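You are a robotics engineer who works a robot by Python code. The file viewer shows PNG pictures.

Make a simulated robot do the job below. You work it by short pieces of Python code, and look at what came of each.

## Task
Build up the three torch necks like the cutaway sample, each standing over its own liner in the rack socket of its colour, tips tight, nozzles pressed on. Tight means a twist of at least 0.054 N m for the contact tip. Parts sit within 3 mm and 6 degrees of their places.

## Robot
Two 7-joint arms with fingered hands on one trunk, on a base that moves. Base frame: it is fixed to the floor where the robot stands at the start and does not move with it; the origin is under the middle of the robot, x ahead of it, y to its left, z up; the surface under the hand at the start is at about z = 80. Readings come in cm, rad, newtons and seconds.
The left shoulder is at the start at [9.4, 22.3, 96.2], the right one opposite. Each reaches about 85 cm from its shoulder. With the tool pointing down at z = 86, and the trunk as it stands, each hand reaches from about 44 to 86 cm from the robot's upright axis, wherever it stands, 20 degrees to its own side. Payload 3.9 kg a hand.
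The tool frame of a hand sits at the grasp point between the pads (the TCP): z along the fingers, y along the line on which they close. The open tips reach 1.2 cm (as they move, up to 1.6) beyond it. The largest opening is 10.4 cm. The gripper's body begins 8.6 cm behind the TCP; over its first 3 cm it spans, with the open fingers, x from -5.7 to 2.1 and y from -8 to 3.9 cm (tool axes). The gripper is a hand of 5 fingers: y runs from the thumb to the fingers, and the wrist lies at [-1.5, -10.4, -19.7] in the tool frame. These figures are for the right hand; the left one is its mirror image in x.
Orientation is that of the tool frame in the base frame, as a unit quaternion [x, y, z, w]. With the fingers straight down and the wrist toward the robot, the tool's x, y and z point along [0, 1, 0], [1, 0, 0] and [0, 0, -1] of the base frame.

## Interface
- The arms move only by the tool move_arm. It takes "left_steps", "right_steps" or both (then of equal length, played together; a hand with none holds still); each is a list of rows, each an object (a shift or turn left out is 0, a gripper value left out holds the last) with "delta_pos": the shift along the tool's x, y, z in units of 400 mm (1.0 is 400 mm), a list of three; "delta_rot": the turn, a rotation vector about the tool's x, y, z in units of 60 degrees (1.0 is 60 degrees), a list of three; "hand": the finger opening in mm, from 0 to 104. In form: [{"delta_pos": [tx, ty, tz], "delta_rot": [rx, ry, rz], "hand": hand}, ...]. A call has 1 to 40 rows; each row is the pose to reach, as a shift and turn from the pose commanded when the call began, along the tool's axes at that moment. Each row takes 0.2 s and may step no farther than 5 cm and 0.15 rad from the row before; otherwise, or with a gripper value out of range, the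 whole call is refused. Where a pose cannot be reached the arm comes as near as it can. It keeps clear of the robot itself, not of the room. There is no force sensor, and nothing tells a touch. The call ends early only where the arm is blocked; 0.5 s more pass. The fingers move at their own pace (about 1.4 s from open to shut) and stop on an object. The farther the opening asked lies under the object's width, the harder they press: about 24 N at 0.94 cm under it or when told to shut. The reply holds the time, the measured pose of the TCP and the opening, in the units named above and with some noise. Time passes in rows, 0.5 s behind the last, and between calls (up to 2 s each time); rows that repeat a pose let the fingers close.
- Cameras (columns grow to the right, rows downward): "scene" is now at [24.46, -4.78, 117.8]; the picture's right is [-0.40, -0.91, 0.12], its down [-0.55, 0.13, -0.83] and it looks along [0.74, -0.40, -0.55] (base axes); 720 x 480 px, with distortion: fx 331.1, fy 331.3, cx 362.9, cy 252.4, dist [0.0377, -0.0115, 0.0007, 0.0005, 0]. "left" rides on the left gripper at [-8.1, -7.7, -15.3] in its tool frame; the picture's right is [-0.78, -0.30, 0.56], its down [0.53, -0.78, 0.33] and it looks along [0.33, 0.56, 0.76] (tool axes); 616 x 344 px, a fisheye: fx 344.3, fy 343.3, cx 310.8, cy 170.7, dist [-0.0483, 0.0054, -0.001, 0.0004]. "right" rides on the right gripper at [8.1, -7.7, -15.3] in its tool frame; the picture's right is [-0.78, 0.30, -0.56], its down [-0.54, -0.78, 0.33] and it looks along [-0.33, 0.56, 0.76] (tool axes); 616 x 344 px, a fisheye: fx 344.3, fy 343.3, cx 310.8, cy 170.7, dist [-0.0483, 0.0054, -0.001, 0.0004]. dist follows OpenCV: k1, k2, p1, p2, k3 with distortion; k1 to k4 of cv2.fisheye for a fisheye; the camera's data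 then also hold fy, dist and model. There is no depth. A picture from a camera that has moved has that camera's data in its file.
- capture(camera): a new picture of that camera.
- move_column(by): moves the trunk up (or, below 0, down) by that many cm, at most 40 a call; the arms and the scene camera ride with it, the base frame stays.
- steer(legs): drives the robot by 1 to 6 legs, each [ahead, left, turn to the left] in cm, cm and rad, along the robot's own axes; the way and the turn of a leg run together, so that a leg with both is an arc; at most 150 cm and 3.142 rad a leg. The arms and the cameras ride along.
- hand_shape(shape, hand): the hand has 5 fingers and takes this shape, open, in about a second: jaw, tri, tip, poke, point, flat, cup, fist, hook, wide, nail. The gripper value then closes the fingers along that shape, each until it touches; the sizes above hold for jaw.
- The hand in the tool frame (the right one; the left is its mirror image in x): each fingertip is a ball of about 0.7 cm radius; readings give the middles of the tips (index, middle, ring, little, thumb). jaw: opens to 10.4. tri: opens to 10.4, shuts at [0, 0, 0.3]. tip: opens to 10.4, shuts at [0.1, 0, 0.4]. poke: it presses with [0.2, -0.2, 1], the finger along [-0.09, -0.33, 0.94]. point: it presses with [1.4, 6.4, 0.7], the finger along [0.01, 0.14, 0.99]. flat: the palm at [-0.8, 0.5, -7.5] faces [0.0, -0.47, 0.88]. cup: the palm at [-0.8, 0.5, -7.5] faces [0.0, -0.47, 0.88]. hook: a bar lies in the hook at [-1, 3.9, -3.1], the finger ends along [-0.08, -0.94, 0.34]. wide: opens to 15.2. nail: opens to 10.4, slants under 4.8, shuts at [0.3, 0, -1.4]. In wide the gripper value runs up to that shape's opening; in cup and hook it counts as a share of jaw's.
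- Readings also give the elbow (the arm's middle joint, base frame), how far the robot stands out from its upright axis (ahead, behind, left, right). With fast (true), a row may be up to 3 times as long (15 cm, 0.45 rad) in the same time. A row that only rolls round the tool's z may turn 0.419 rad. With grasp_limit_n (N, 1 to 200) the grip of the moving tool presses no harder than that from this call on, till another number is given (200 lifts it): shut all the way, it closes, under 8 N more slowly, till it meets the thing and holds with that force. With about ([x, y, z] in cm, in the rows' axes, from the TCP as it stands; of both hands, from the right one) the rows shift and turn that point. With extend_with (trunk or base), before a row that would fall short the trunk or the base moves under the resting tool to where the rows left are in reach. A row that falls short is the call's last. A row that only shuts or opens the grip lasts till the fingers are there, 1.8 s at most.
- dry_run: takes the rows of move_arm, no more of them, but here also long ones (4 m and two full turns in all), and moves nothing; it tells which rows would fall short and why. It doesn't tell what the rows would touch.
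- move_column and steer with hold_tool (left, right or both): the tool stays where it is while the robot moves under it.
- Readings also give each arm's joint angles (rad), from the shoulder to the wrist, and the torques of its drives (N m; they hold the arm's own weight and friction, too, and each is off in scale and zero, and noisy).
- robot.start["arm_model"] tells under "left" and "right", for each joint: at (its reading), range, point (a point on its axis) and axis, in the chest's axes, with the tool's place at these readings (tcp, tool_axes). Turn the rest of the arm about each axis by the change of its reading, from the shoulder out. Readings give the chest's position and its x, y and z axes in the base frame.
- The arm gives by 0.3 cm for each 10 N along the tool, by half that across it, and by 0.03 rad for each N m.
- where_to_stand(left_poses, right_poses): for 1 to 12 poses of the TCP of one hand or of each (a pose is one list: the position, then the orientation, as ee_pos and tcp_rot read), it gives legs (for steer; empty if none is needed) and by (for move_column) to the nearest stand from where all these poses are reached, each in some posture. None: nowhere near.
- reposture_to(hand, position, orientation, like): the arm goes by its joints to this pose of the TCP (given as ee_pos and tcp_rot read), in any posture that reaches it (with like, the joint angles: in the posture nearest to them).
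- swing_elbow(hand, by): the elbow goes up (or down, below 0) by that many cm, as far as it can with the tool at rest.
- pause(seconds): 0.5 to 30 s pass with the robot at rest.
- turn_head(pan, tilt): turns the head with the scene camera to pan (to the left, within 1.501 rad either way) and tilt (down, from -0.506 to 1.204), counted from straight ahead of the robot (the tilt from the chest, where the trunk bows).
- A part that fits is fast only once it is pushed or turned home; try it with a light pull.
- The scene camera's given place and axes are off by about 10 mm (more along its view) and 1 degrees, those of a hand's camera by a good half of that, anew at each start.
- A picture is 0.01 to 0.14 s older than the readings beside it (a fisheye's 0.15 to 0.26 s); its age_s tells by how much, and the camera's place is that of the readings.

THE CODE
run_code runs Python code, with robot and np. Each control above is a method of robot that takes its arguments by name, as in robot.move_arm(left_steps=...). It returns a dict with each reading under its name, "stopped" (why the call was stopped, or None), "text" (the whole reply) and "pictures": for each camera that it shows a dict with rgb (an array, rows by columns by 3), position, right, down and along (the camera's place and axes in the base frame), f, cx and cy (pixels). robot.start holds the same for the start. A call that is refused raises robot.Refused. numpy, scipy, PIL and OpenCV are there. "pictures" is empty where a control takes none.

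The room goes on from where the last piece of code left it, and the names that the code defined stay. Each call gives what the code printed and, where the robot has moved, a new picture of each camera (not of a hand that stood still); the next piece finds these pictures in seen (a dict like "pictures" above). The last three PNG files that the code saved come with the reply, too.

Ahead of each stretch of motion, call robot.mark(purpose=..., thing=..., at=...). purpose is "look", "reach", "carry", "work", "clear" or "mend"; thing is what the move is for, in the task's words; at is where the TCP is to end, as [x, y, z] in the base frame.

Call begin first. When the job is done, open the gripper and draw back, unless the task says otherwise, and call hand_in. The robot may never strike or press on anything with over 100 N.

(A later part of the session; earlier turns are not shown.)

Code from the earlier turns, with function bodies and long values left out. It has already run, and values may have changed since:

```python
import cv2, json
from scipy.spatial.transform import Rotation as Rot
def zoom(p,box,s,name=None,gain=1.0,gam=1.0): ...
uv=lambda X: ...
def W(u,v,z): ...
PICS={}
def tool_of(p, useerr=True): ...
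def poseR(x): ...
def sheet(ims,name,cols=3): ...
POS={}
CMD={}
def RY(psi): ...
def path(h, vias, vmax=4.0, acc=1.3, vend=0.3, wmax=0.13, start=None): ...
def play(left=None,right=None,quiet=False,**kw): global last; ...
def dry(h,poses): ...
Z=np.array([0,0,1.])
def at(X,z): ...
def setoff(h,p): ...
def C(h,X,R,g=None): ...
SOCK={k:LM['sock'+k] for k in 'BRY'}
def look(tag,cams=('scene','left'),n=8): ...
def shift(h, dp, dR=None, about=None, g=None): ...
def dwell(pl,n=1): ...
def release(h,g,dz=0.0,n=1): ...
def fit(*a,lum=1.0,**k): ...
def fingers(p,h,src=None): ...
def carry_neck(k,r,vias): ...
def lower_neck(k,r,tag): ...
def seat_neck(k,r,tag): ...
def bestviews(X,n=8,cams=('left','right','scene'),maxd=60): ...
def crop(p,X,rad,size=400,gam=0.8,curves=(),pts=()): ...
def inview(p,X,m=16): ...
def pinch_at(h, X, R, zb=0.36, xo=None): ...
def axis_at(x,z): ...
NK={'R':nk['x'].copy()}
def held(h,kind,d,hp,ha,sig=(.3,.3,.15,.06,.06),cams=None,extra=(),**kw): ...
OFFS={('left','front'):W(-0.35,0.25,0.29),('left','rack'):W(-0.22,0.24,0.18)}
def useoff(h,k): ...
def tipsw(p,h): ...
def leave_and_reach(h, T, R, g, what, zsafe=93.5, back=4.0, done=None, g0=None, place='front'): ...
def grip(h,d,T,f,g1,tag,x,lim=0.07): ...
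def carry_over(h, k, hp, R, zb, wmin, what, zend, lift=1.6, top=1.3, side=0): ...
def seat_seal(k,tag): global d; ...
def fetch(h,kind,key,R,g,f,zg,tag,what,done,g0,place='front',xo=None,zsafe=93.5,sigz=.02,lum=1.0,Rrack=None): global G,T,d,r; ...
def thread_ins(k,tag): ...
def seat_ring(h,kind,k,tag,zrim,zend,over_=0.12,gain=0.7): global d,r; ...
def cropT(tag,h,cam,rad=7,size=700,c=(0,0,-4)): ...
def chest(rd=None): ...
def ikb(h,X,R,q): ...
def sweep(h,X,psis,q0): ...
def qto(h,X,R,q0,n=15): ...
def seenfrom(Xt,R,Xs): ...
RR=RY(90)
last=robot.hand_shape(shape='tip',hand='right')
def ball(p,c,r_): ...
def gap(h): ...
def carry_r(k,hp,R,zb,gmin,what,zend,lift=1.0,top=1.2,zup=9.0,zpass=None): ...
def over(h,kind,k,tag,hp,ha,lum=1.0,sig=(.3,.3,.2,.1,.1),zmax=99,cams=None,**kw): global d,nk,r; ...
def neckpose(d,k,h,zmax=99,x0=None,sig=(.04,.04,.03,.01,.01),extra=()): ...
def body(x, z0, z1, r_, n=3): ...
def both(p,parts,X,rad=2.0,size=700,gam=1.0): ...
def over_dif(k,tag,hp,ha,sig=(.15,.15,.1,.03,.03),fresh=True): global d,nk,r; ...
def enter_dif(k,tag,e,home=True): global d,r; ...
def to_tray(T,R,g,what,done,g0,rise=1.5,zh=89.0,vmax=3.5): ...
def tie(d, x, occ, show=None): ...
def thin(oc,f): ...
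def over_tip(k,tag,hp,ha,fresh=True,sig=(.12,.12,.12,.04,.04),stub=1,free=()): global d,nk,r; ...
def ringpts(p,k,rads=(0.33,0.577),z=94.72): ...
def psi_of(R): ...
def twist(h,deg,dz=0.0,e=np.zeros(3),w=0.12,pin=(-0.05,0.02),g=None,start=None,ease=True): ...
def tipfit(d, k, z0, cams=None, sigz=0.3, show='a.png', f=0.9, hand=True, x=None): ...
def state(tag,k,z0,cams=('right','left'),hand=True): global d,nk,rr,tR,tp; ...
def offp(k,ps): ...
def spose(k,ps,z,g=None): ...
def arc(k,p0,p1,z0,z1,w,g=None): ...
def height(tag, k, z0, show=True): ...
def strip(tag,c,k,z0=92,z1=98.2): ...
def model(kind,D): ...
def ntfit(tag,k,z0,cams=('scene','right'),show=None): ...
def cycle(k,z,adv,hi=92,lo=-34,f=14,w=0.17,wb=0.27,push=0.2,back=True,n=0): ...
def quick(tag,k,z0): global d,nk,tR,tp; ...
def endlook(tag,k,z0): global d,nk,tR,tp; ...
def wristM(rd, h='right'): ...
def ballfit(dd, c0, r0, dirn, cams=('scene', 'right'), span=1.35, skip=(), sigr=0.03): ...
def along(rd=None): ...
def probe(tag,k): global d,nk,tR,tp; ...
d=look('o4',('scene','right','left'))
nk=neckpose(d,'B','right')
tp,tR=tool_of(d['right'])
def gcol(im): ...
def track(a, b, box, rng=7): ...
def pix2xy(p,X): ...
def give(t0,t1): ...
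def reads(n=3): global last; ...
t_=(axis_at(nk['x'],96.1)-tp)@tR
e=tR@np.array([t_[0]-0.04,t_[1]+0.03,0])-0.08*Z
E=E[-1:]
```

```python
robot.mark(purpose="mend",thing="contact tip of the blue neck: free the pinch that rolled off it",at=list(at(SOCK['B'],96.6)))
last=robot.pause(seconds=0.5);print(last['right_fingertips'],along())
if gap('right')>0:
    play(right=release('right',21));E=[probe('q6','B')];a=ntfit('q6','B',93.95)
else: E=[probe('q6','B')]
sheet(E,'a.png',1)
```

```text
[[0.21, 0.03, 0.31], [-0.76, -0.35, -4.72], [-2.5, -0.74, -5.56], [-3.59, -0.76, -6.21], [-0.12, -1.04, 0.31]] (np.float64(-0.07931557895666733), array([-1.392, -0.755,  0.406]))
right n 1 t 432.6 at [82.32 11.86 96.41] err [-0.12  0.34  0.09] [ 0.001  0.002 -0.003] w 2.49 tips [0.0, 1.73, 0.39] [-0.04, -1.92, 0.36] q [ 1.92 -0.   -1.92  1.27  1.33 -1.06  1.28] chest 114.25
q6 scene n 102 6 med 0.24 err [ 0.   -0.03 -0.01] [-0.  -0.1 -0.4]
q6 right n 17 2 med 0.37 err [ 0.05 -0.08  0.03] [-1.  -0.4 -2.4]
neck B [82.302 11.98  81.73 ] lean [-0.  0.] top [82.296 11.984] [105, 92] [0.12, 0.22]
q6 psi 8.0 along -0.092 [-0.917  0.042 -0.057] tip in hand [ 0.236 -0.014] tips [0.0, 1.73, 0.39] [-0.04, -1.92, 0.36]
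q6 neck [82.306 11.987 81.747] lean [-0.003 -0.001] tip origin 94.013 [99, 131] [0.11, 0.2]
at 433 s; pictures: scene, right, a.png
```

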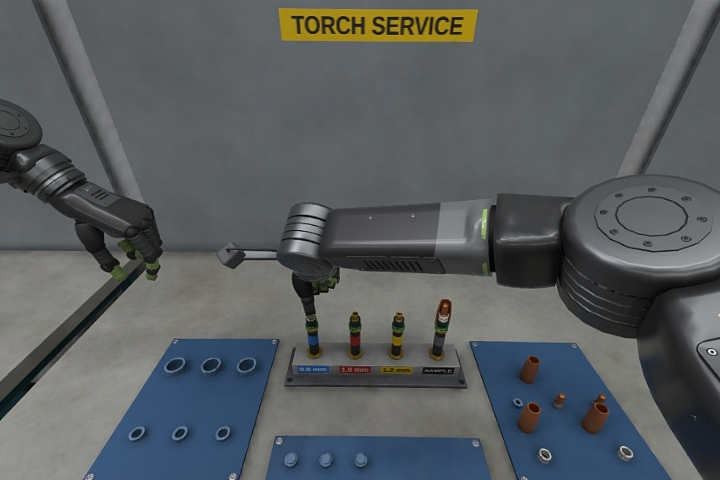

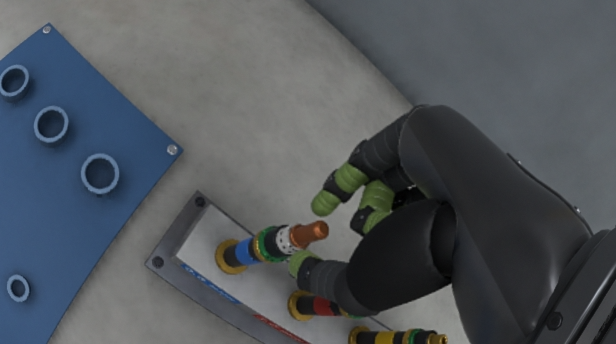

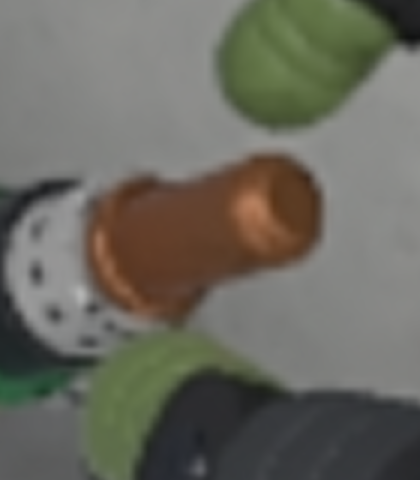

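```python
def RT(ps,tau): return RY(ps)@Rot.from_euler('y',-np.radians(tau)).as_matrix()
cp,cR=chest();qn=np.array(last['right_joint angles']);print(qn,cp)
def rngs(k,tau,q0):
    X=at(SOCK[k],96.3);q,e=qto('right',X,RT(70,tau),q0);out=[]
    for seq in(range(70,200,10),range(60,-100,-10)):
        qq=q.copy();o=[]
        for ps in seq:
            qq,e=ikb('right',X,RT(ps,tau),qq)
            if e>0.002 or qq[3]<0.6: break
            o.append((ps,qq.round(2)))
        out.append(o)
    print(k,'tau',tau,'range',out[0][-1] if out[0] else None,out[1][-1] if out[1] else None,'mid',q.round(2))
for k in 'BRY':
    for tau in(0,30,45,60): rngs(k,tau,np.array([1.56,0.0,-1.25,0.8,1.7,-1.3,-0.8]))
```

```text
[ 1.925 -0.002 -1.925  1.269  1.328 -1.063  1.278] [ 22.5   -7.23 114.25]
B tau 0 range (90, array([ 1.55, -0.02, -1.23,  0.73,  1.74, -1.3 , -0.88])) (-50, array([ 1.68, -0.37, -1.56,  0.66,  0.98, -1.79,  1.83])) mid [ 1.54  0.09 -1.3   1.02  1.57 -1.12 -0.35]
B tau 30 range (140, array([ 1.52,  0.03, -1.24,  0.73,  2.  , -1.39, -1.97])) (0, array([ 1.62, -0.36, -1.53,  0.77,  0.73, -1.69,  0.9 ])) mid [ 1.59  0.18 -1.5   1.45  0.98 -1.    0.02]
B tau 45 range (150, array([ 1.49,  0.12, -1.31,  0.8 ,  2.23, -1.31, -2.33])) (20, array([ 1.56, -0.29, -1.56,  1.  ,  0.53, -1.67,  0.63])) mid [ 1.57  0.17 -1.57  1.58  0.63 -1.06  0.17]
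B tau 60 range (160, array([ 1.78, -0.01, -2.48,  0.67,  0.5 ,  1.36,  0.01])) (30, array([ 1.49, -0.28, -1.6 ,  1.11,  0.3 , -1.69,  0.45])) mid [ 1.53  0.14 -1.65  1.65  0.3  -1.15  0.25]
R tau 0 range (100, array([ 1.53,  0.13, -1.2 ,  0.78,  1.83, -1.45, -1.11])) (-70, array([ 1.65, -0.2 , -1.51,  0.78,  0.99, -1.98,  2.08])) mid [ 1.51  0.3  -1.27  1.19  1.6  -1.16 -0.4 ]
R tau 30 range (150, array([ 1.53,  0.14, -1.24,  0.69,  2.07, -1.6 , -2.21])) (-20, array([ 1.59, -0.25, -1.46,  0.81,  0.68, -1.9 ,  1.06])) mid [ 1.54  0.4  -1.44  1.62  1.   -1.   -0.06]
R tau 45 range (160, array([ 1.51,  0.18, -1.32,  0.66,  2.29, -1.6 , -2.57])) (-10, array([ 1.53, -0.34, -1.46,  0.71,  0.46, -1.91,  0.77])) mid [ 1.52  0.4  -1.51  1.76  0.63 -1.04  0.09]
R tau 60 range (160, array([ 1.83,  0.15, -2.53,  0.79,  0.49,  1.42, -0.08])) (0, array([ 1.45, -0.37, -1.48,  0.75,  0.22, -1.92,  0.53])) mid [ 1.47  0.39 -1.58  1.84  0.27 -1.12  0.17]
Y tau 0 range (110, array([ 1.54,  0.23, -1.19,  0.74,  1.88, -1.63, -1.38])) (-90, array([ 1.77, -0.07, -1.79,  0.82,  1.38, -1.98,  2.36])) mid [ 1.48  0.48 -1.22  1.28  1.65 -1.21 -0.5 ]
Y tau 30 range (150, array([ 1.51,  0.31, -1.23,  0.79,  2.09, -1.67, -2.26])) (-40, array([ 1.67, -0.13, -1.65,  0.78,  0.96, -1.98,  1.29])) mid [ 1.5   0.61 -1.38  1.72  1.08 -0.98 -0.2 ]
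Y tau 45 range (160, array([ 1.5 ,  0.34, -1.31,  0.72,  2.3 , -1.68, -2.62])) (-30, array([ 1.63, -0.26, -1.7 ,  0.6 ,  0.82, -1.98,  0.96])) mid [ 1.47  0.63 -1.44  1.87  0.69 -0.98 -0.04]
Y tau 60 range (160, array([ 1.83,  0.3 , -2.51,  0.8 ,  0.39,  1.52, -0.11])) (-10, array([ 1.61, -0.19, -1.78,  0.9 ,  0.66, -1.97,  0.75])) mid [ 1.4   0.63 -1.5   1.97  0.28 -1.03  0.06]
at 433 s; pictures: none, as the robot has not moved
```

```python
BALL=np.array([0.05,-0.02,0.42]);OT=W(-0.1,0.3,0.17)
def tpose(k,ps,tau,g=None,z=96.25):
    R=RT(ps,tau);return (axis_at(NK[k],z)-R@BALL-OT,R,g)
def tarc(k,a,b,w,g=None,z=96.25,ease=True):
    ang=np.hypot(a[0]-b[0],a[1]-b[1]);n=int(np.ceil(np.radians(ang)/w))+(1 if ease else 0);wt=np.ones(n)
    if ease: wt[0]=wt[-1]=0.5
    return [tpose(k,a[0]+(b[0]-a[0])*q,a[1]+(b[1]-a[1])*q,g,z) for q in np.cumsum(wt)/wt.sum()]
NK['B']=np.r_[W(82.32,11.97,81.71),0,0]
ps0=psi_of(CMD['right'][1]);pl=tarc('B',(ps0,0),(95,62),0.135,28)
print(len(pl),uv(pl[0][0]-CMD['right'][0]));dry('right',pl+tarc('B',(95,62),(45,62),0.13))
```

```text
15 [0.01  0.122 0.182]
every row is in reach
right fingertips at the last pose, as now bent (base frame): [[81.9, -21.5, 96.3], [78.4, -18.4, 99.4], [78.0, -18.6, 101.3], [77.9, -18.6, 102.6], [78.4, -22.8, 96.3]]
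at 433 s; pictures: scene
```

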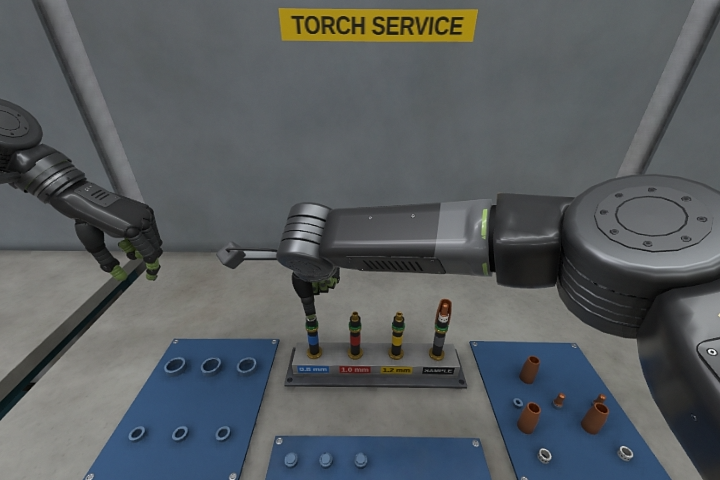

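```python
robot.mark(purpose="reach",thing="contact tip of the blue neck, with the hand leaned for the final twist",at=list(pl[-1][0]))
play(right=dwell(pl,3))
def tlook(tag,k,cams=('scene','right','left'),z=96.25):
    global d,nk,tp,tR
    d=look(tag,cams);tp,tR=tool_of(d['right']);nk=ntfit(tag,k,93.95,cams=cams)
    t_=(axis_at(nk['x'],z)-tp)@tR;print('off',uv(tp-CMD['right'][0]),'tip in hand',t_,'tips',last['right_fingertips'][0],last['right_fingertips'][4],'M',wristM(last))
    return [crop(d[c],axis_at(NK[k],95.8),2.6,460,gam=0.8) for c in cams]
sheet(tlook('r0','B'),'a.png',3)
```

```text
right n 18 t 436.4 at [81.9  11.95 96.44] err [-0.18  0.29  0.12] [-0.005 -0.003 -0.   ] w 2.97 tips [-0.02, 2.16, 0.39] [-0.02, -2.2, 0.26] q [ 1.86  0.28 -2.01  1.75  0.23 -0.56  0.46] chest 113.13
r0 scene n 77 7 med 0.25 err [ 0.   -0.01 -0.01] [ 0.  -0.1 -0.3]
r0 right n 45 1 med 0.52 err [0.01 0.08 0.03] [-0.1  0.5  1. ]
r0 left n 70 5 med 0.29 err [ 0.06  0.03 -0.03] [ 0.4 -0.7  0. ]
r0 neck [82.314 11.967 81.754] lean [ 0.001 -0.002] tip origin 93.962 [81, 143, 124] [0.16, 0.26, 0.25]
off [-0.196  0.271  0.147] tip in hand [-0.016 -0.033  0.497] tips [-0.02, 2.16, 0.39] [-0.02, -2.2, 0.26] M [-0.482 -0.906  0.771]
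at 436 s; pictures: scene, right, a.png
```

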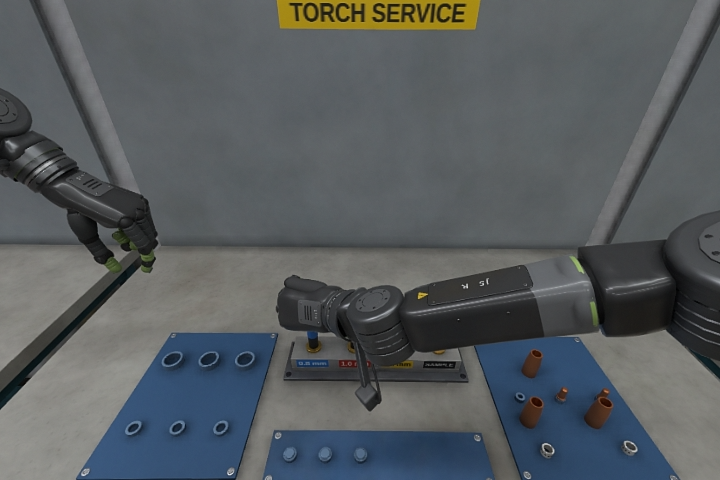

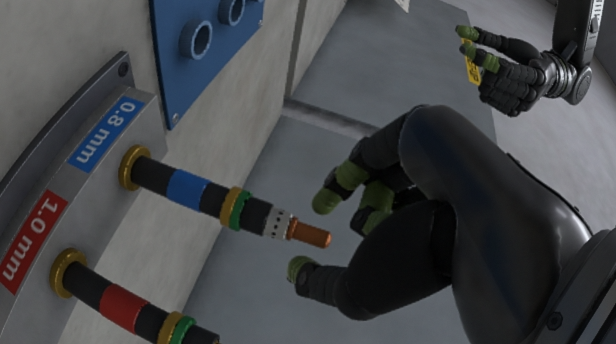

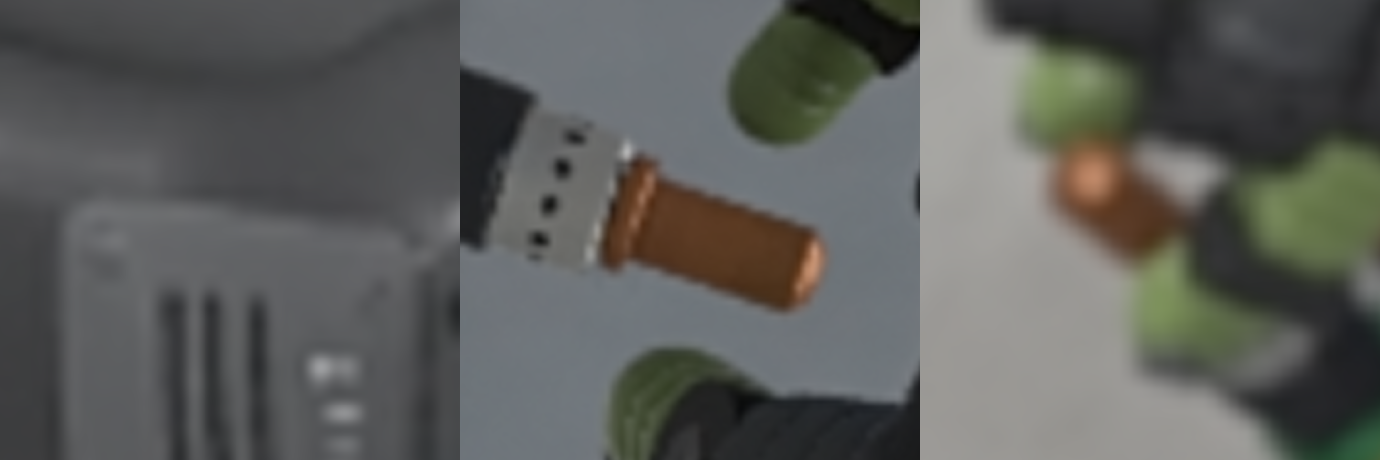

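```python
OT=W(-0.19,0.27,0.15)
robot.mark(purpose="work",thing="tighten the contact tip of the blue neck",at=list(tpose('B',60,62)[0]))
play(right=[tpose('B',95,62,20),tpose('B',95,62,0),tpose('B',95,62)],grasp_limit_n=16,quiet=True)
def tstep(tag,k):
    ims=tlook(tag,k,cams=('right','left'));f=np.array(last['right_fingertips']);hd=np.array([-np.cos(np.radians(62)),0,np.sin(np.radians(62))])
    t_=(axis_at(nk['x'],96.25)-tp)@tR;print('   along the lag line: index %.2f thumb %.2f tip %.2f gap %.2f psi %.0f along %.3f'%(f[0]@hd,f[4]@hd,t_@hd,gap('right'),psi_of(tR),along()[0]),'lean',uv(poseR(nk['x'])[:,2])[:2])
    return ims,t_@hd-0.5*(f[0]+f[4])@hd
E=[];ims,o0_=tstep('r1','B');E+=ims;ps=95
for i in range(3):
    play(right=tarc('B',(ps,62),(ps-11,62),0.1,ease=False),quiet=True);ps-=11;ims,o=tstep('r%d'%(i+2),'B');E+=ims
    if gap('right')<1.6 or abs(o-o0_)>0.22: break
sheet(E,'a.png',4)
```

```text
r1 right n 41 1 med 0.50 err [0.02 0.07 0.03] [0.5 0.  0. ]
r1 left n 71 5 med 0.29 err [ 0.06  0.01 -0.03] [ 0.4 -0.6  0. ]
r1 neck [82.329 11.952 81.742] lean [-0.003  0.   ] tip origin 93.966 [113, 91] [0.21, 0.21]
off [-0.082  0.229  0.191] tip in hand [0.155 0.023 0.31 ] tips [0.09, 0.98, 0.28] [0.03, -1.01, 0.1] M [-0.362 -0.806  0.657]
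   along the lag line: index 0.20 thumb 0.07 tip 0.20 gap 1.99 psi 95 along 0.188 lean [-0.003  0.   ]
r2 right n 38 1 med 0.44 err [-0.05 -0.1   0.12] [0.3 0.1 0.1]
r2 left n 70 5 med 0.29 err [ 0.06 -0.   -0.04] [ 0.4 -0.6  0.4]
r2 neck [82.316 11.966 81.743] lean [ 0.001 -0.   ] tip origin 93.953 [114, 92] [0.23, 0.21]
off [-0.156  0.29   0.166] tip in hand [ 0.073 -0.05   0.409] tips [0.1, 0.86, 0.29] [-0.02, -1.0, 0.26] M [-0.385 -0.784  0.591]
   along the lag line: index 0.21 thumb 0.24 tip 0.33 gap 1.86 psi 84 along 0.138 lean [ 0.001 -0.   ]
r3 right n 31 1 med 0.53 err [0.07 0.15 0.07] [-1.6  2.8  4.2]
r3 left n 70 5 med 0.29 err [-0.01  0.03 -0.06] [ 1.3 -1.1 -1.4]
r3 neck [82.332 11.965 81.758] lean [0.003 0.006] tip origin 93.974 [114, 105] [0.25, 0.21]
off [-0.117  0.472  0.16 ] tip in hand [ 0.051 -0.134  0.44 ] tips [0.22, 0.79, 0.15] [0.01, -1.06, 0.17] M [-0.258 -0.835  0.754]
   along the lag line: index 0.03 thumb 0.15 tip 0.36 gap 1.85 psi 73 along 0.267 lean [0.003 0.006]
r4 right n 26 1 med 0.59 err [-0.02  0.08 -0.1 ] [-1.5  3.4  4.5]
r4 left n 69 5 med 0.29 err [-0.    0.02 -0.06] [ 1.  -1.  -1.5]
r4 neck [82.314 11.978 81.755] lean [0.004 0.002] tip origin 93.967 [113, 103] [0.24, 0.27]
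off [-0.005  0.403  0.194] tip in hand [ 0.127 -0.173  0.372] tips [0.22, 0.79, 0.15] [0.0, -1.24, 0.29] M [-0.38  -0.744  0.673]
   along the lag line: index 0.03 thumb 0.26 tip 0.27 gap 2.03 psi 63 along 0.229 lean [0.004 0.002]
at 441 s; pictures: scene, right, a.png
```

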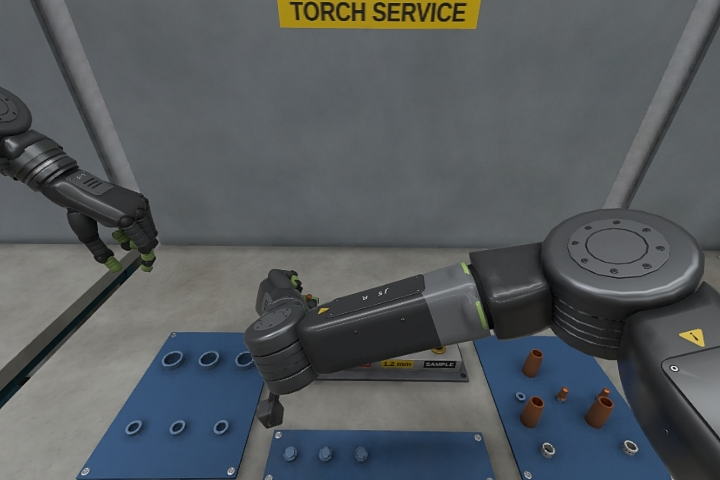

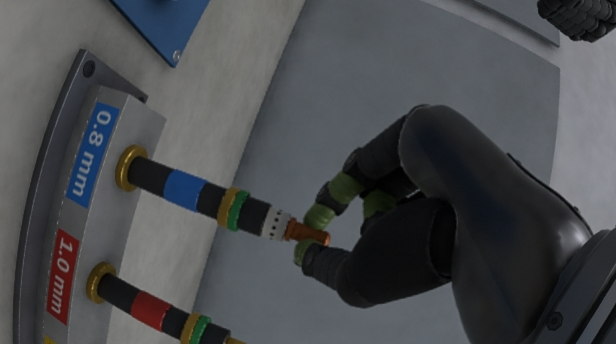

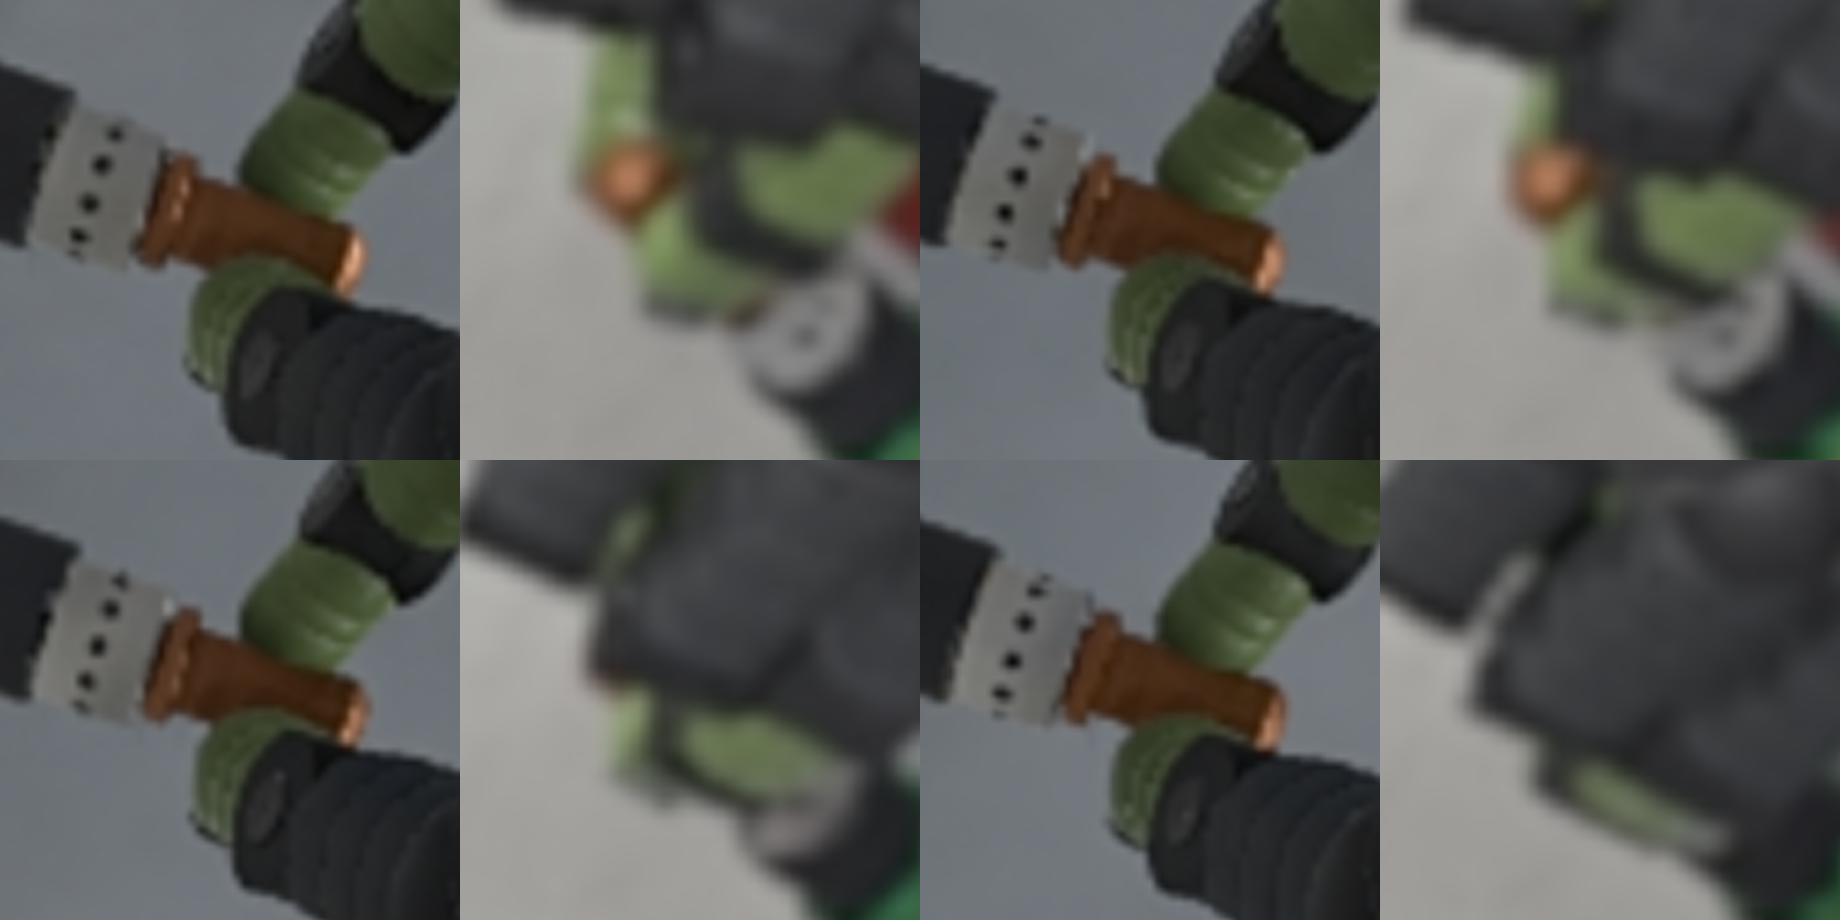

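```python
dry('right',tarc('B',(ps,62),(29,62),0.1,ease=False))
E=[]
for i in range(3):
    play(right=tarc('B',(ps,62),(ps-11,62),0.1,ease=False),quiet=True);ps-=11;ims,o=tstep('r%d'%(i+5),'B');E+=ims[:1]
    if gap('right')<1.7 or abs(o-o0_)>0.25: break
sheet([cv2.resize(zoom(PICS[t]['right'],(262,190,352,280),5,gam=0.8),(450,450)) for t in['r1','r2','r3','r4','r5','r6','r7'] if t in PICS],'a.png',4)
```

```text
every row is in reach
right fingertips at the last pose, as now bent (base frame): [[81.1, -21.8, 96.2], [79.6, -17.0, 100.0], [79.4, -17.3, 101.7], [79.3, -17.3, 103.0], [79.1, -22.1, 96.4]]
r5 right n 23 1 med 0.73 err [ 0.09  0.04 -0.03] [-1.9  3.   4. ]
r5 left n 70 5 med 0.27 err [0.02 0.03 0.04] [ 0.4 -0.5 -0.2]
r5 neck [82.26  11.984 81.81 ] lean [ 0.047 -0.025] tip origin 93.651 [100, 113] [0.22, 0.2]
off [-0.167  0.516  0.09 ] tip in hand [-0.392 -0.109  1.125] tips [0.25, 0.36, 0.07] [0.19, -0.32, 0.07] M [-0.392 -1.292  0.886]
   along the lag line: index -0.06 thumb -0.03 tip 1.18 gap 0.68 psi 51 along 0.165 lean [ 0.047 -0.025]
at 442 s; pictures: scene, right, a.png
```

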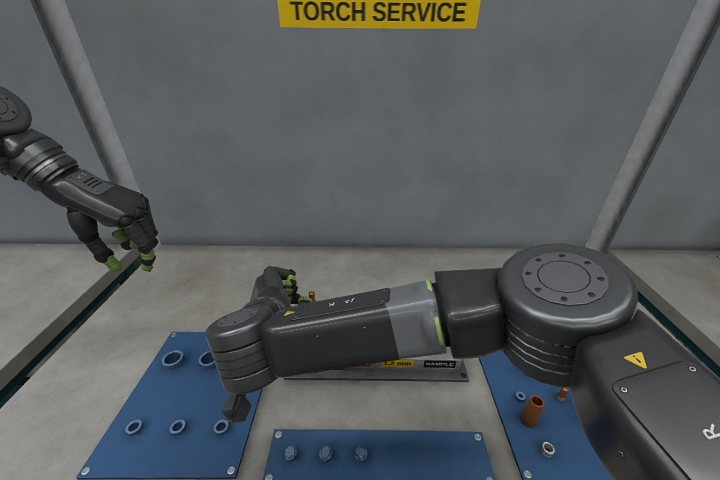

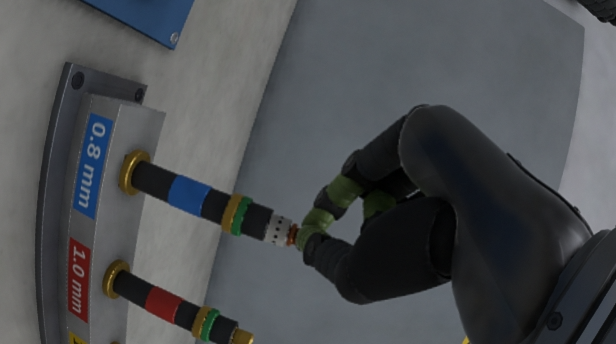

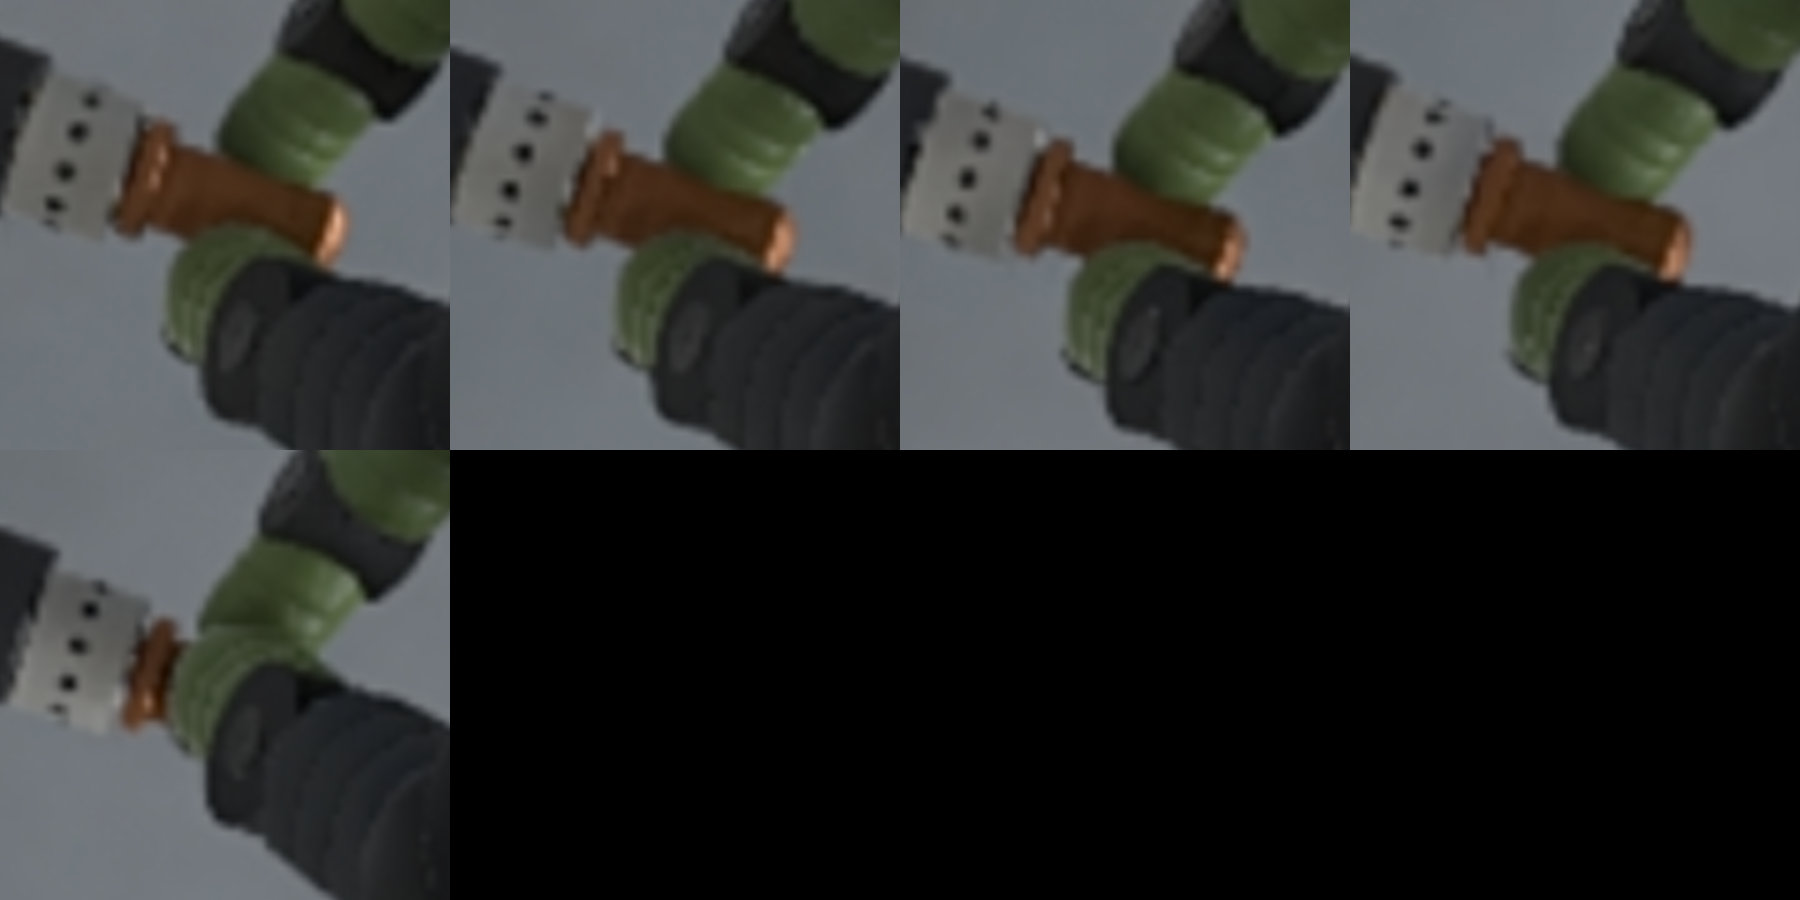

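```python
pl=[tpose('B',ps,62,24),tpose('B',ps,62,24)]+tarc('B',(ps,62),(97,70),0.135,24)
dry('right',pl+tarc('B',(97,70),(42,70),0.13))
play(right=dwell(pl,3));ims=tlook('r6','B',cams=('right','left'))
hd=np.array([-np.cos(np.radians(70)),0,np.sin(np.radians(70))]);t_=(axis_at(nk['x'],96.25)-tp)@tR;print((t_-BALL)@hd,t_[1]-BALL[1]);sheet(ims,'a.png',2)
```

```text
every row is in reach
right fingertips at the last pose, as now bent (base frame): [[80.6, -21.6, 96.1], [78.3, -16.9, 99.3], [78.1, -16.9, 101.0], [78.0, -16.9, 102.2], [79.8, -21.8, 96.2]]
right n 13 t 445.8 at [82.05 12.09 96.36] err [-0.08  0.42  0.07] [-0.003 -0.005 -0.003] w 2.46 tips [-0.03, 1.87, 0.35] [-0.15, -1.98, 0.26] q [ 1.69  0.34 -1.89  1.76  0.03 -0.61  0.35] chest 113.22
r6 right n 36 1 med 0.50 err [ 0.01  0.08 -0.02] [-0.5  1.2 -0.3]
r6 left n 70 5 med 0.29 err [-0.04  0.04 -0.01] [ 0.8  0.6 -1.7]
r6 neck [82.299 11.94  81.756] lean [ 0.002 -0.   ] tip origin 93.752 [128, 112] [0.29, 0.2]
off [-0.094  0.368  0.082] tip in hand [ 0.022 -0.14   0.3  ] tips [-0.03, 1.87, 0.35] [-0.15, -1.98, 0.26] M [-0.299 -0.963  0.813]
-0.10345737828016893 -0.12015652004644724
at 446 s; pictures: scene, right, a.png
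```

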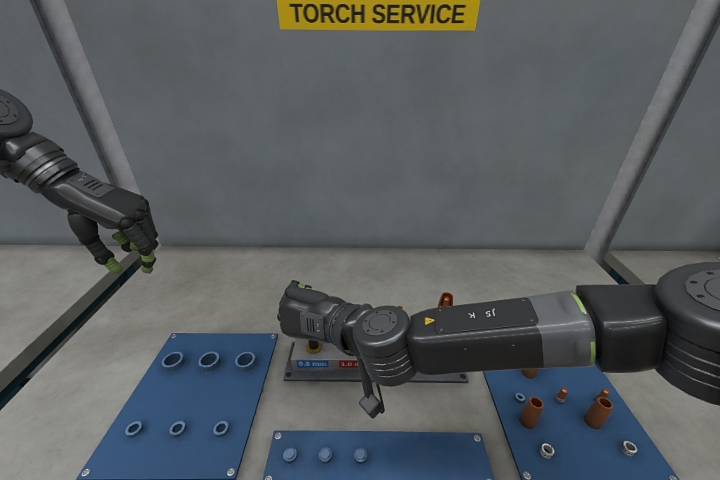

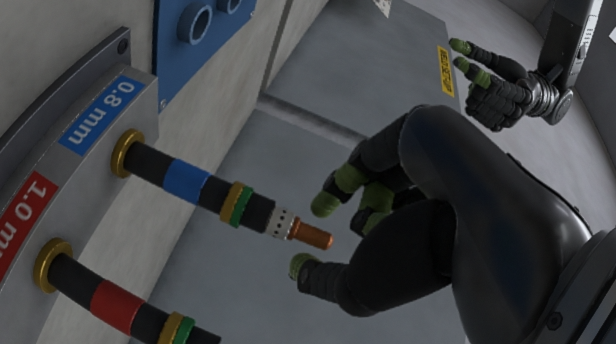

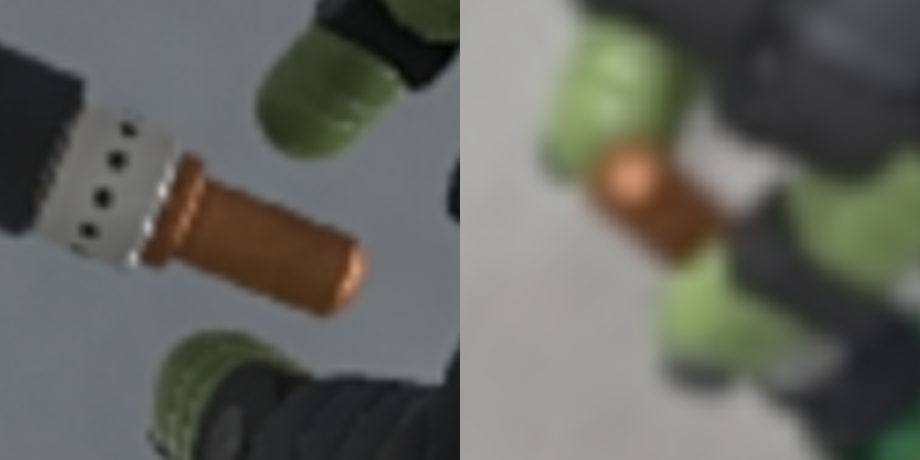

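```python
OT=W(-0.12,0.38,0.12)
def tstep(tag,k,tau=70):
    ims=tlook(tag,k,cams=('right','left'));f=np.array(last['right_fingertips']);hd=np.array([-np.cos(np.radians(tau)),0,np.sin(np.radians(tau))])
    t_=(axis_at(nk['x'],96.25)-tp)@tR;print('   along the lag line: index %.2f thumb %.2f tip %.2f gap %.2f psi %.0f along %.3f'%(f[0]@hd,f[4]@hd,t_@hd,gap('right'),psi_of(tR),along()[0]),'lean',uv(poseR(nk['x'])[:,2])[:2])
    return cv2.resize(zoom(d['right'],(262,190,352,280),5,gam=0.8),(450,450)),t_@hd-0.5*(f[0]+f[4])@hd
play(right=[tpose('B',97,70,18),tpose('B',97,70,0),tpose('B',97,70)],grasp_limit_n=22,quiet=True)
im,o0_=tstep('r7','B');E=[im];ps=97
for i,dp in enumerate((22,11,8,8)):
    play(right=tarc('B',(ps,70),(ps-dp,70),0.1,ease=False),quiet=True);ps-=dp;im,o=tstep('r%d'%(i+8),'B');E.append(im)
    if gap('right')<1.6 or abs(o-o0_)>0.25: break
sheet(E,'a.png',3)
```

```text
r7 right n 38 1 med 0.53 err [-0.    0.1   0.01] [ 0.9  0.1 -1.3]
r7 left n 70 5 med 0.31 err [-0.03  0.04 -0.01] [ 1.   0.6 -1.4]
r7 neck [82.319 11.955 81.754] lean [-0.003 -0.007] tip origin 93.904 [105, 92] [0.29, 0.22]
off [-0.125  0.307  0.086] tip in hand [ 0.035 -0.054  0.364] tips [0.11, 0.84, 0.41] [-0.02, -1.05, 0.21] M [-0.352 -0.912  0.737]
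   along the lag line: index 0.35 thumb 0.20 tip 0.33 gap 1.89 psi 97 along 0.211 lean [-0.003 -0.007]
r8 right n 26 1 med 1.45 err [ 0.12 -0.07  0.09] [-3.7  1.6  2.5]
r8 left n 68 5 med 0.28 err [-0.06 -0.02 -0.08] [ 1.8  0.5 -1.7]
r8 neck [82.325 11.903 81.759] lean [-0.001 -0.005] tip origin 93.791 [103, 100] [0.33, 0.28]
off [-0.107  0.322  0.091] tip in hand [ 0.023 -0.107  0.409] tips [0.11, 0.84, 0.41] [0.0, -1.06, 0.27] M [ 0.021 -1.139  0.796]
   along the lag line: index 0.35 thumb 0.25 tip 0.38 gap 1.90 psi 75 along 0.183 lean [-0.001 -0.005]
r9 right n 33 1 med 0.78 err [-0.    0.04  0.03] [-2.1  3.6  3.2]
r9 left n 68 5 med 0.30 err [-0.04  0.09 -0.02] [ 1.8  0.4 -1.4]
r9 neck [82.328 11.971 81.751] lean [-0.007 -0.003] tip origin 94.044 [109, 105] [0.21, 0.19]
off [-0.069  0.451  0.047] tip in hand [ 0.01  -0.182  0.316] tips [0.15, 0.66, 0.4] [0.0, -1.06, 0.27] M [ 0.176 -0.71   0.647]
   along the lag line: index 0.32 thumb 0.25 tip 0.29 gap 1.72 psi 64 along 0.259 lean [-0.007 -0.003]
r10 right n 28 1 med 0.60 err [ 0.17  0.04 -0.02] [-1.5  1.5  4.4]
r10 left n 67 5 med 0.30 err [-0.06  0.06  0.01] [ 1.1  0.3 -1.3]
r10 neck [82.276 11.997 81.763] lean [ 0.001 -0.005] tip origin 93.839 [99, 98] [0.2, 0.22]
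off [-0.04   0.531  0.061] tip in hand [-0.011 -0.248  0.41 ] tips [0.15, 0.66, 0.4] [-0.11, -1.18, 0.32] M [ 0.111 -0.948  0.74 ]
   along the lag line: index 0.32 thumb 0.34 tip 0.39 gap 1.84 psi 56 along 0.227 lean [ 0.001 -0.005]
r11 right n 18 0 med 1.47 err [ 0.13 -0.   -0.1 ] [-1.7  1.   2.3]
r11 left n 67 5 med 0.32 err [-0.02 -0.02 -0.01] [ 0.1 -0.8  0.1]
r11 neck [82.376 11.884 81.72 ] lean [-0.006 -0.006] tip origin 94.021 [108, 92] [0.24, 0.22]
off [0.121 0.325 0.003] tip in hand [-0.014 -0.292  0.254] tips [0.26, 0.68, 0.45] [-0.04, -1.26, 0.29] M [ 0.138 -1.142  0.86 ]
   along the lag line: index 0.33 thumb 0.29 tip 0.24 gap 1.94 psi 48 along 0.247 lean [-0.006 -0.006]
at 452 s; pictures: scene, right, a.png
```

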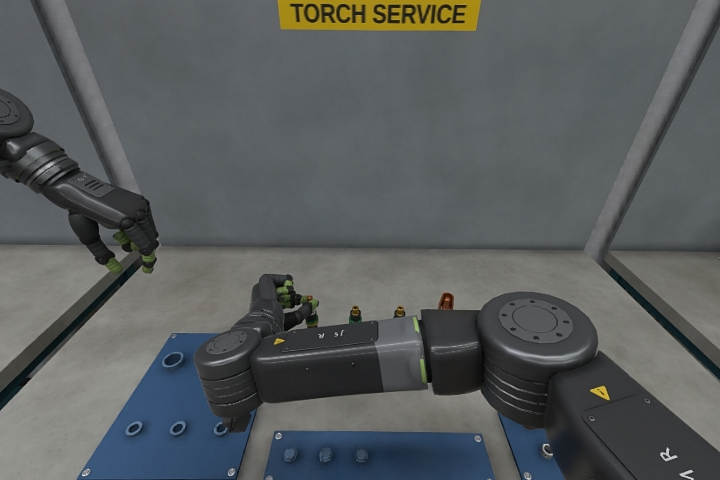

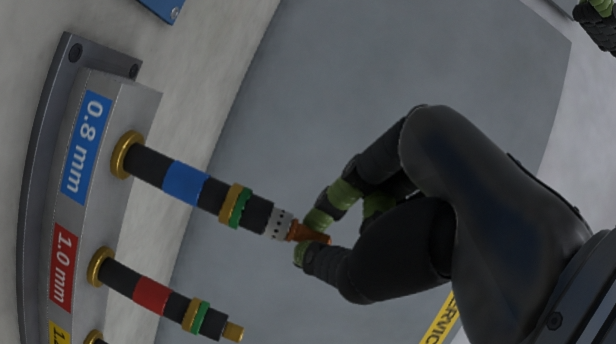

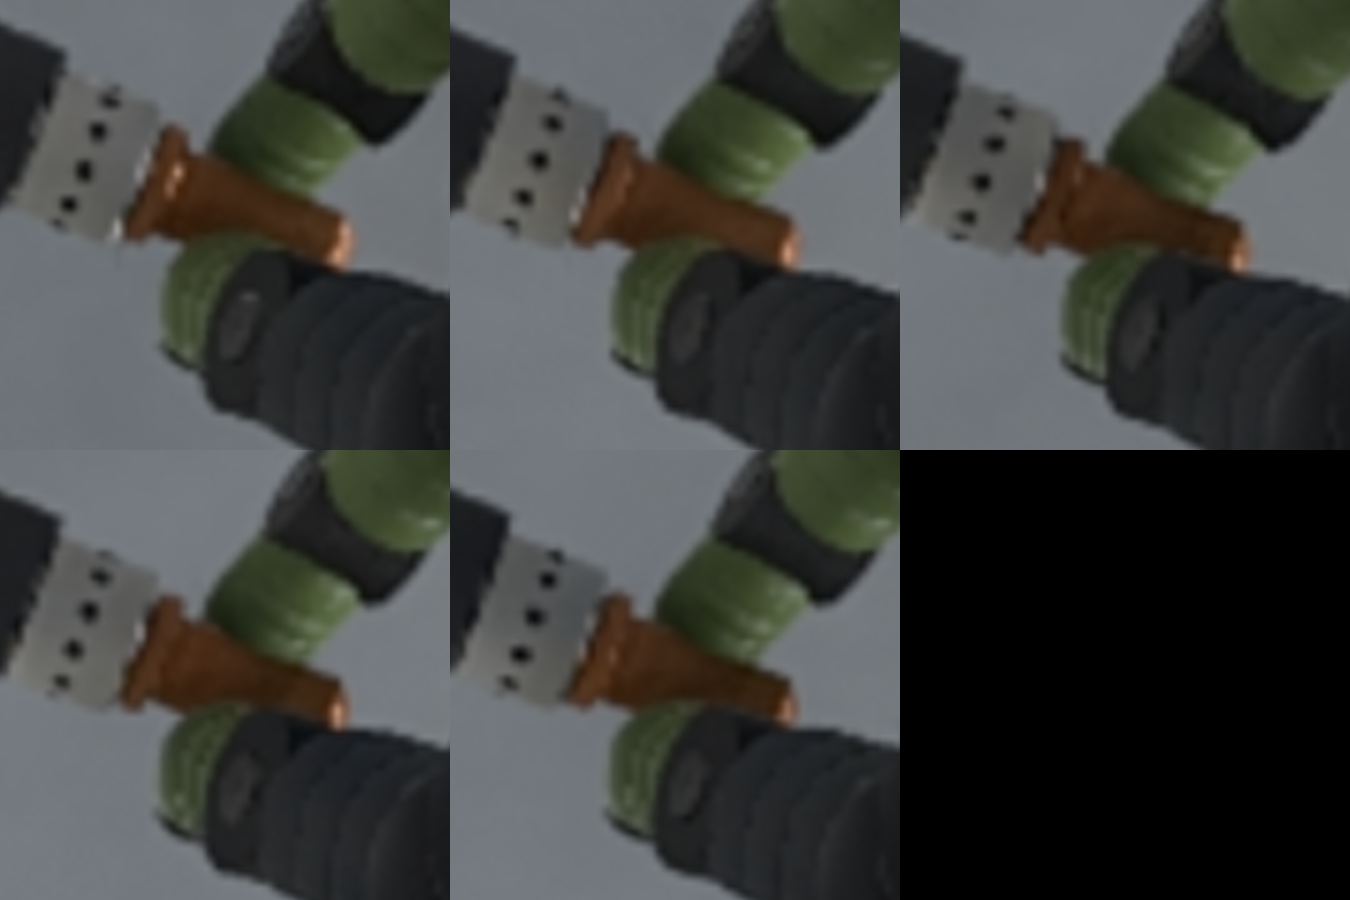

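```python
def from_tilt_to(T,R,g,what,done,ps,tau=70,zh=91.0):
    h='right';p0,R0=CMD[h];bk=-(R0[:,2]-R0[2,2]*Z);bk/=np.linalg.norm(bk)
    robot.mark(purpose="clear",thing=done,at=list(p0+3.5*bk+1.5*Z));play(right=release(h,26),quiet=True)
    robot.mark(purpose="reach",thing=what,at=list(T));useoff(h,'front');s=uv(p0);t=uv(T)
    vias=[(p0+2.5*bk+0.8*Z,R0,None),(W(76,s[1]-2,100.5),RT(ps+12,tau-18),g),C(h,W(min(73.5,t[0]+1),max(t[1]+7,-19),101),R,g),C(h,at(T,zh),R,g),C(h,T+2*Z,R,g),C(h,T,R,g)]
    pl=dwell(path(h,vias,vmax=3.5,vend=0.2),3);print(len(pl));return play(right=pl)
OFFS['right','front']=W(-0.1,0.22,0.18)
G=POS['noz0']+4.25*Z;T=pinch_at('right',G,RR,0.38,0.04)
from_tilt_to(T,RR,36,"nozzle for the blue neck","contact tip of the blue neck",ps)
d=look('s4',('scene','right','left'));setoff('right',d['right']);tp,tR=tool_of(d['right'])
dd={c:d[c] for c in('right','scene')}
rr=fit('noz',list(dd.values()),np.r_[POS['noz0'],0,0],sig=(.2,.2,.03,.002,.002),occ=[fingers(d['right'],'right')]*2,free=('ro','rt','h','ri','z1'));print(uv(rr['x'][:3]),rr['D'],rr['n'],rr['med'])
print('tcp err',uv(tp-T));a=ntfit('s4','B',93.96,cams=('scene','right','left'))
sheet(rr['ims']+[crop(d['scene'],at(SOCK['B'],94.5),3.5,460),crop(d['left'],at(SOCK['B'],94.5),3.5,460)],'a.png',2)
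```

```text
25
right n 25 t 458.8 at [ 70.53 -25.59  85.03] err [0.   0.08 0.1 ] [ 0.004 -0.003 -0.003] w 3.27 tips [-0.05, 2.5, 0.4] [-0.11, -2.64, 0.33] q [ 0.99  1.   -0.87  1.57  1.82 -1.4  -1.16] chest 112.96
s4 scene n 101 7 med 0.24 err [-0.01 -0.03 -0.01] [-0.  -0.3 -0.3]
s4 right n 57 3 med 0.24 err [ 0.08  0.07 -0.04] [ 1.5 -1.1 -0.3]
s4 left n 78 5 med 0.29 err [ 0.03 -0.03  0.16] [-0.6 -0.8 -0.7]
off [-0.067  0.075  0.098] [ 0.004 -0.002 -0.005]
[ 70.349 -25.408  80.516] {'ro': 1.28, 'z1': 3.345, 'rt': 0.926, 'h': 5.52, 'ri': 0.873} [72, 71] [0.18, 0.18]
tcp err [ 0.033 -0.145 -0.082]
s4 neck [82.32  11.953 81.736] lean [ 0.    -0.001] tip origin 93.919 [145, 104, 136] [0.1, 0.11, 0.2]
at 459 s; pictures: scene, right, a.png
```

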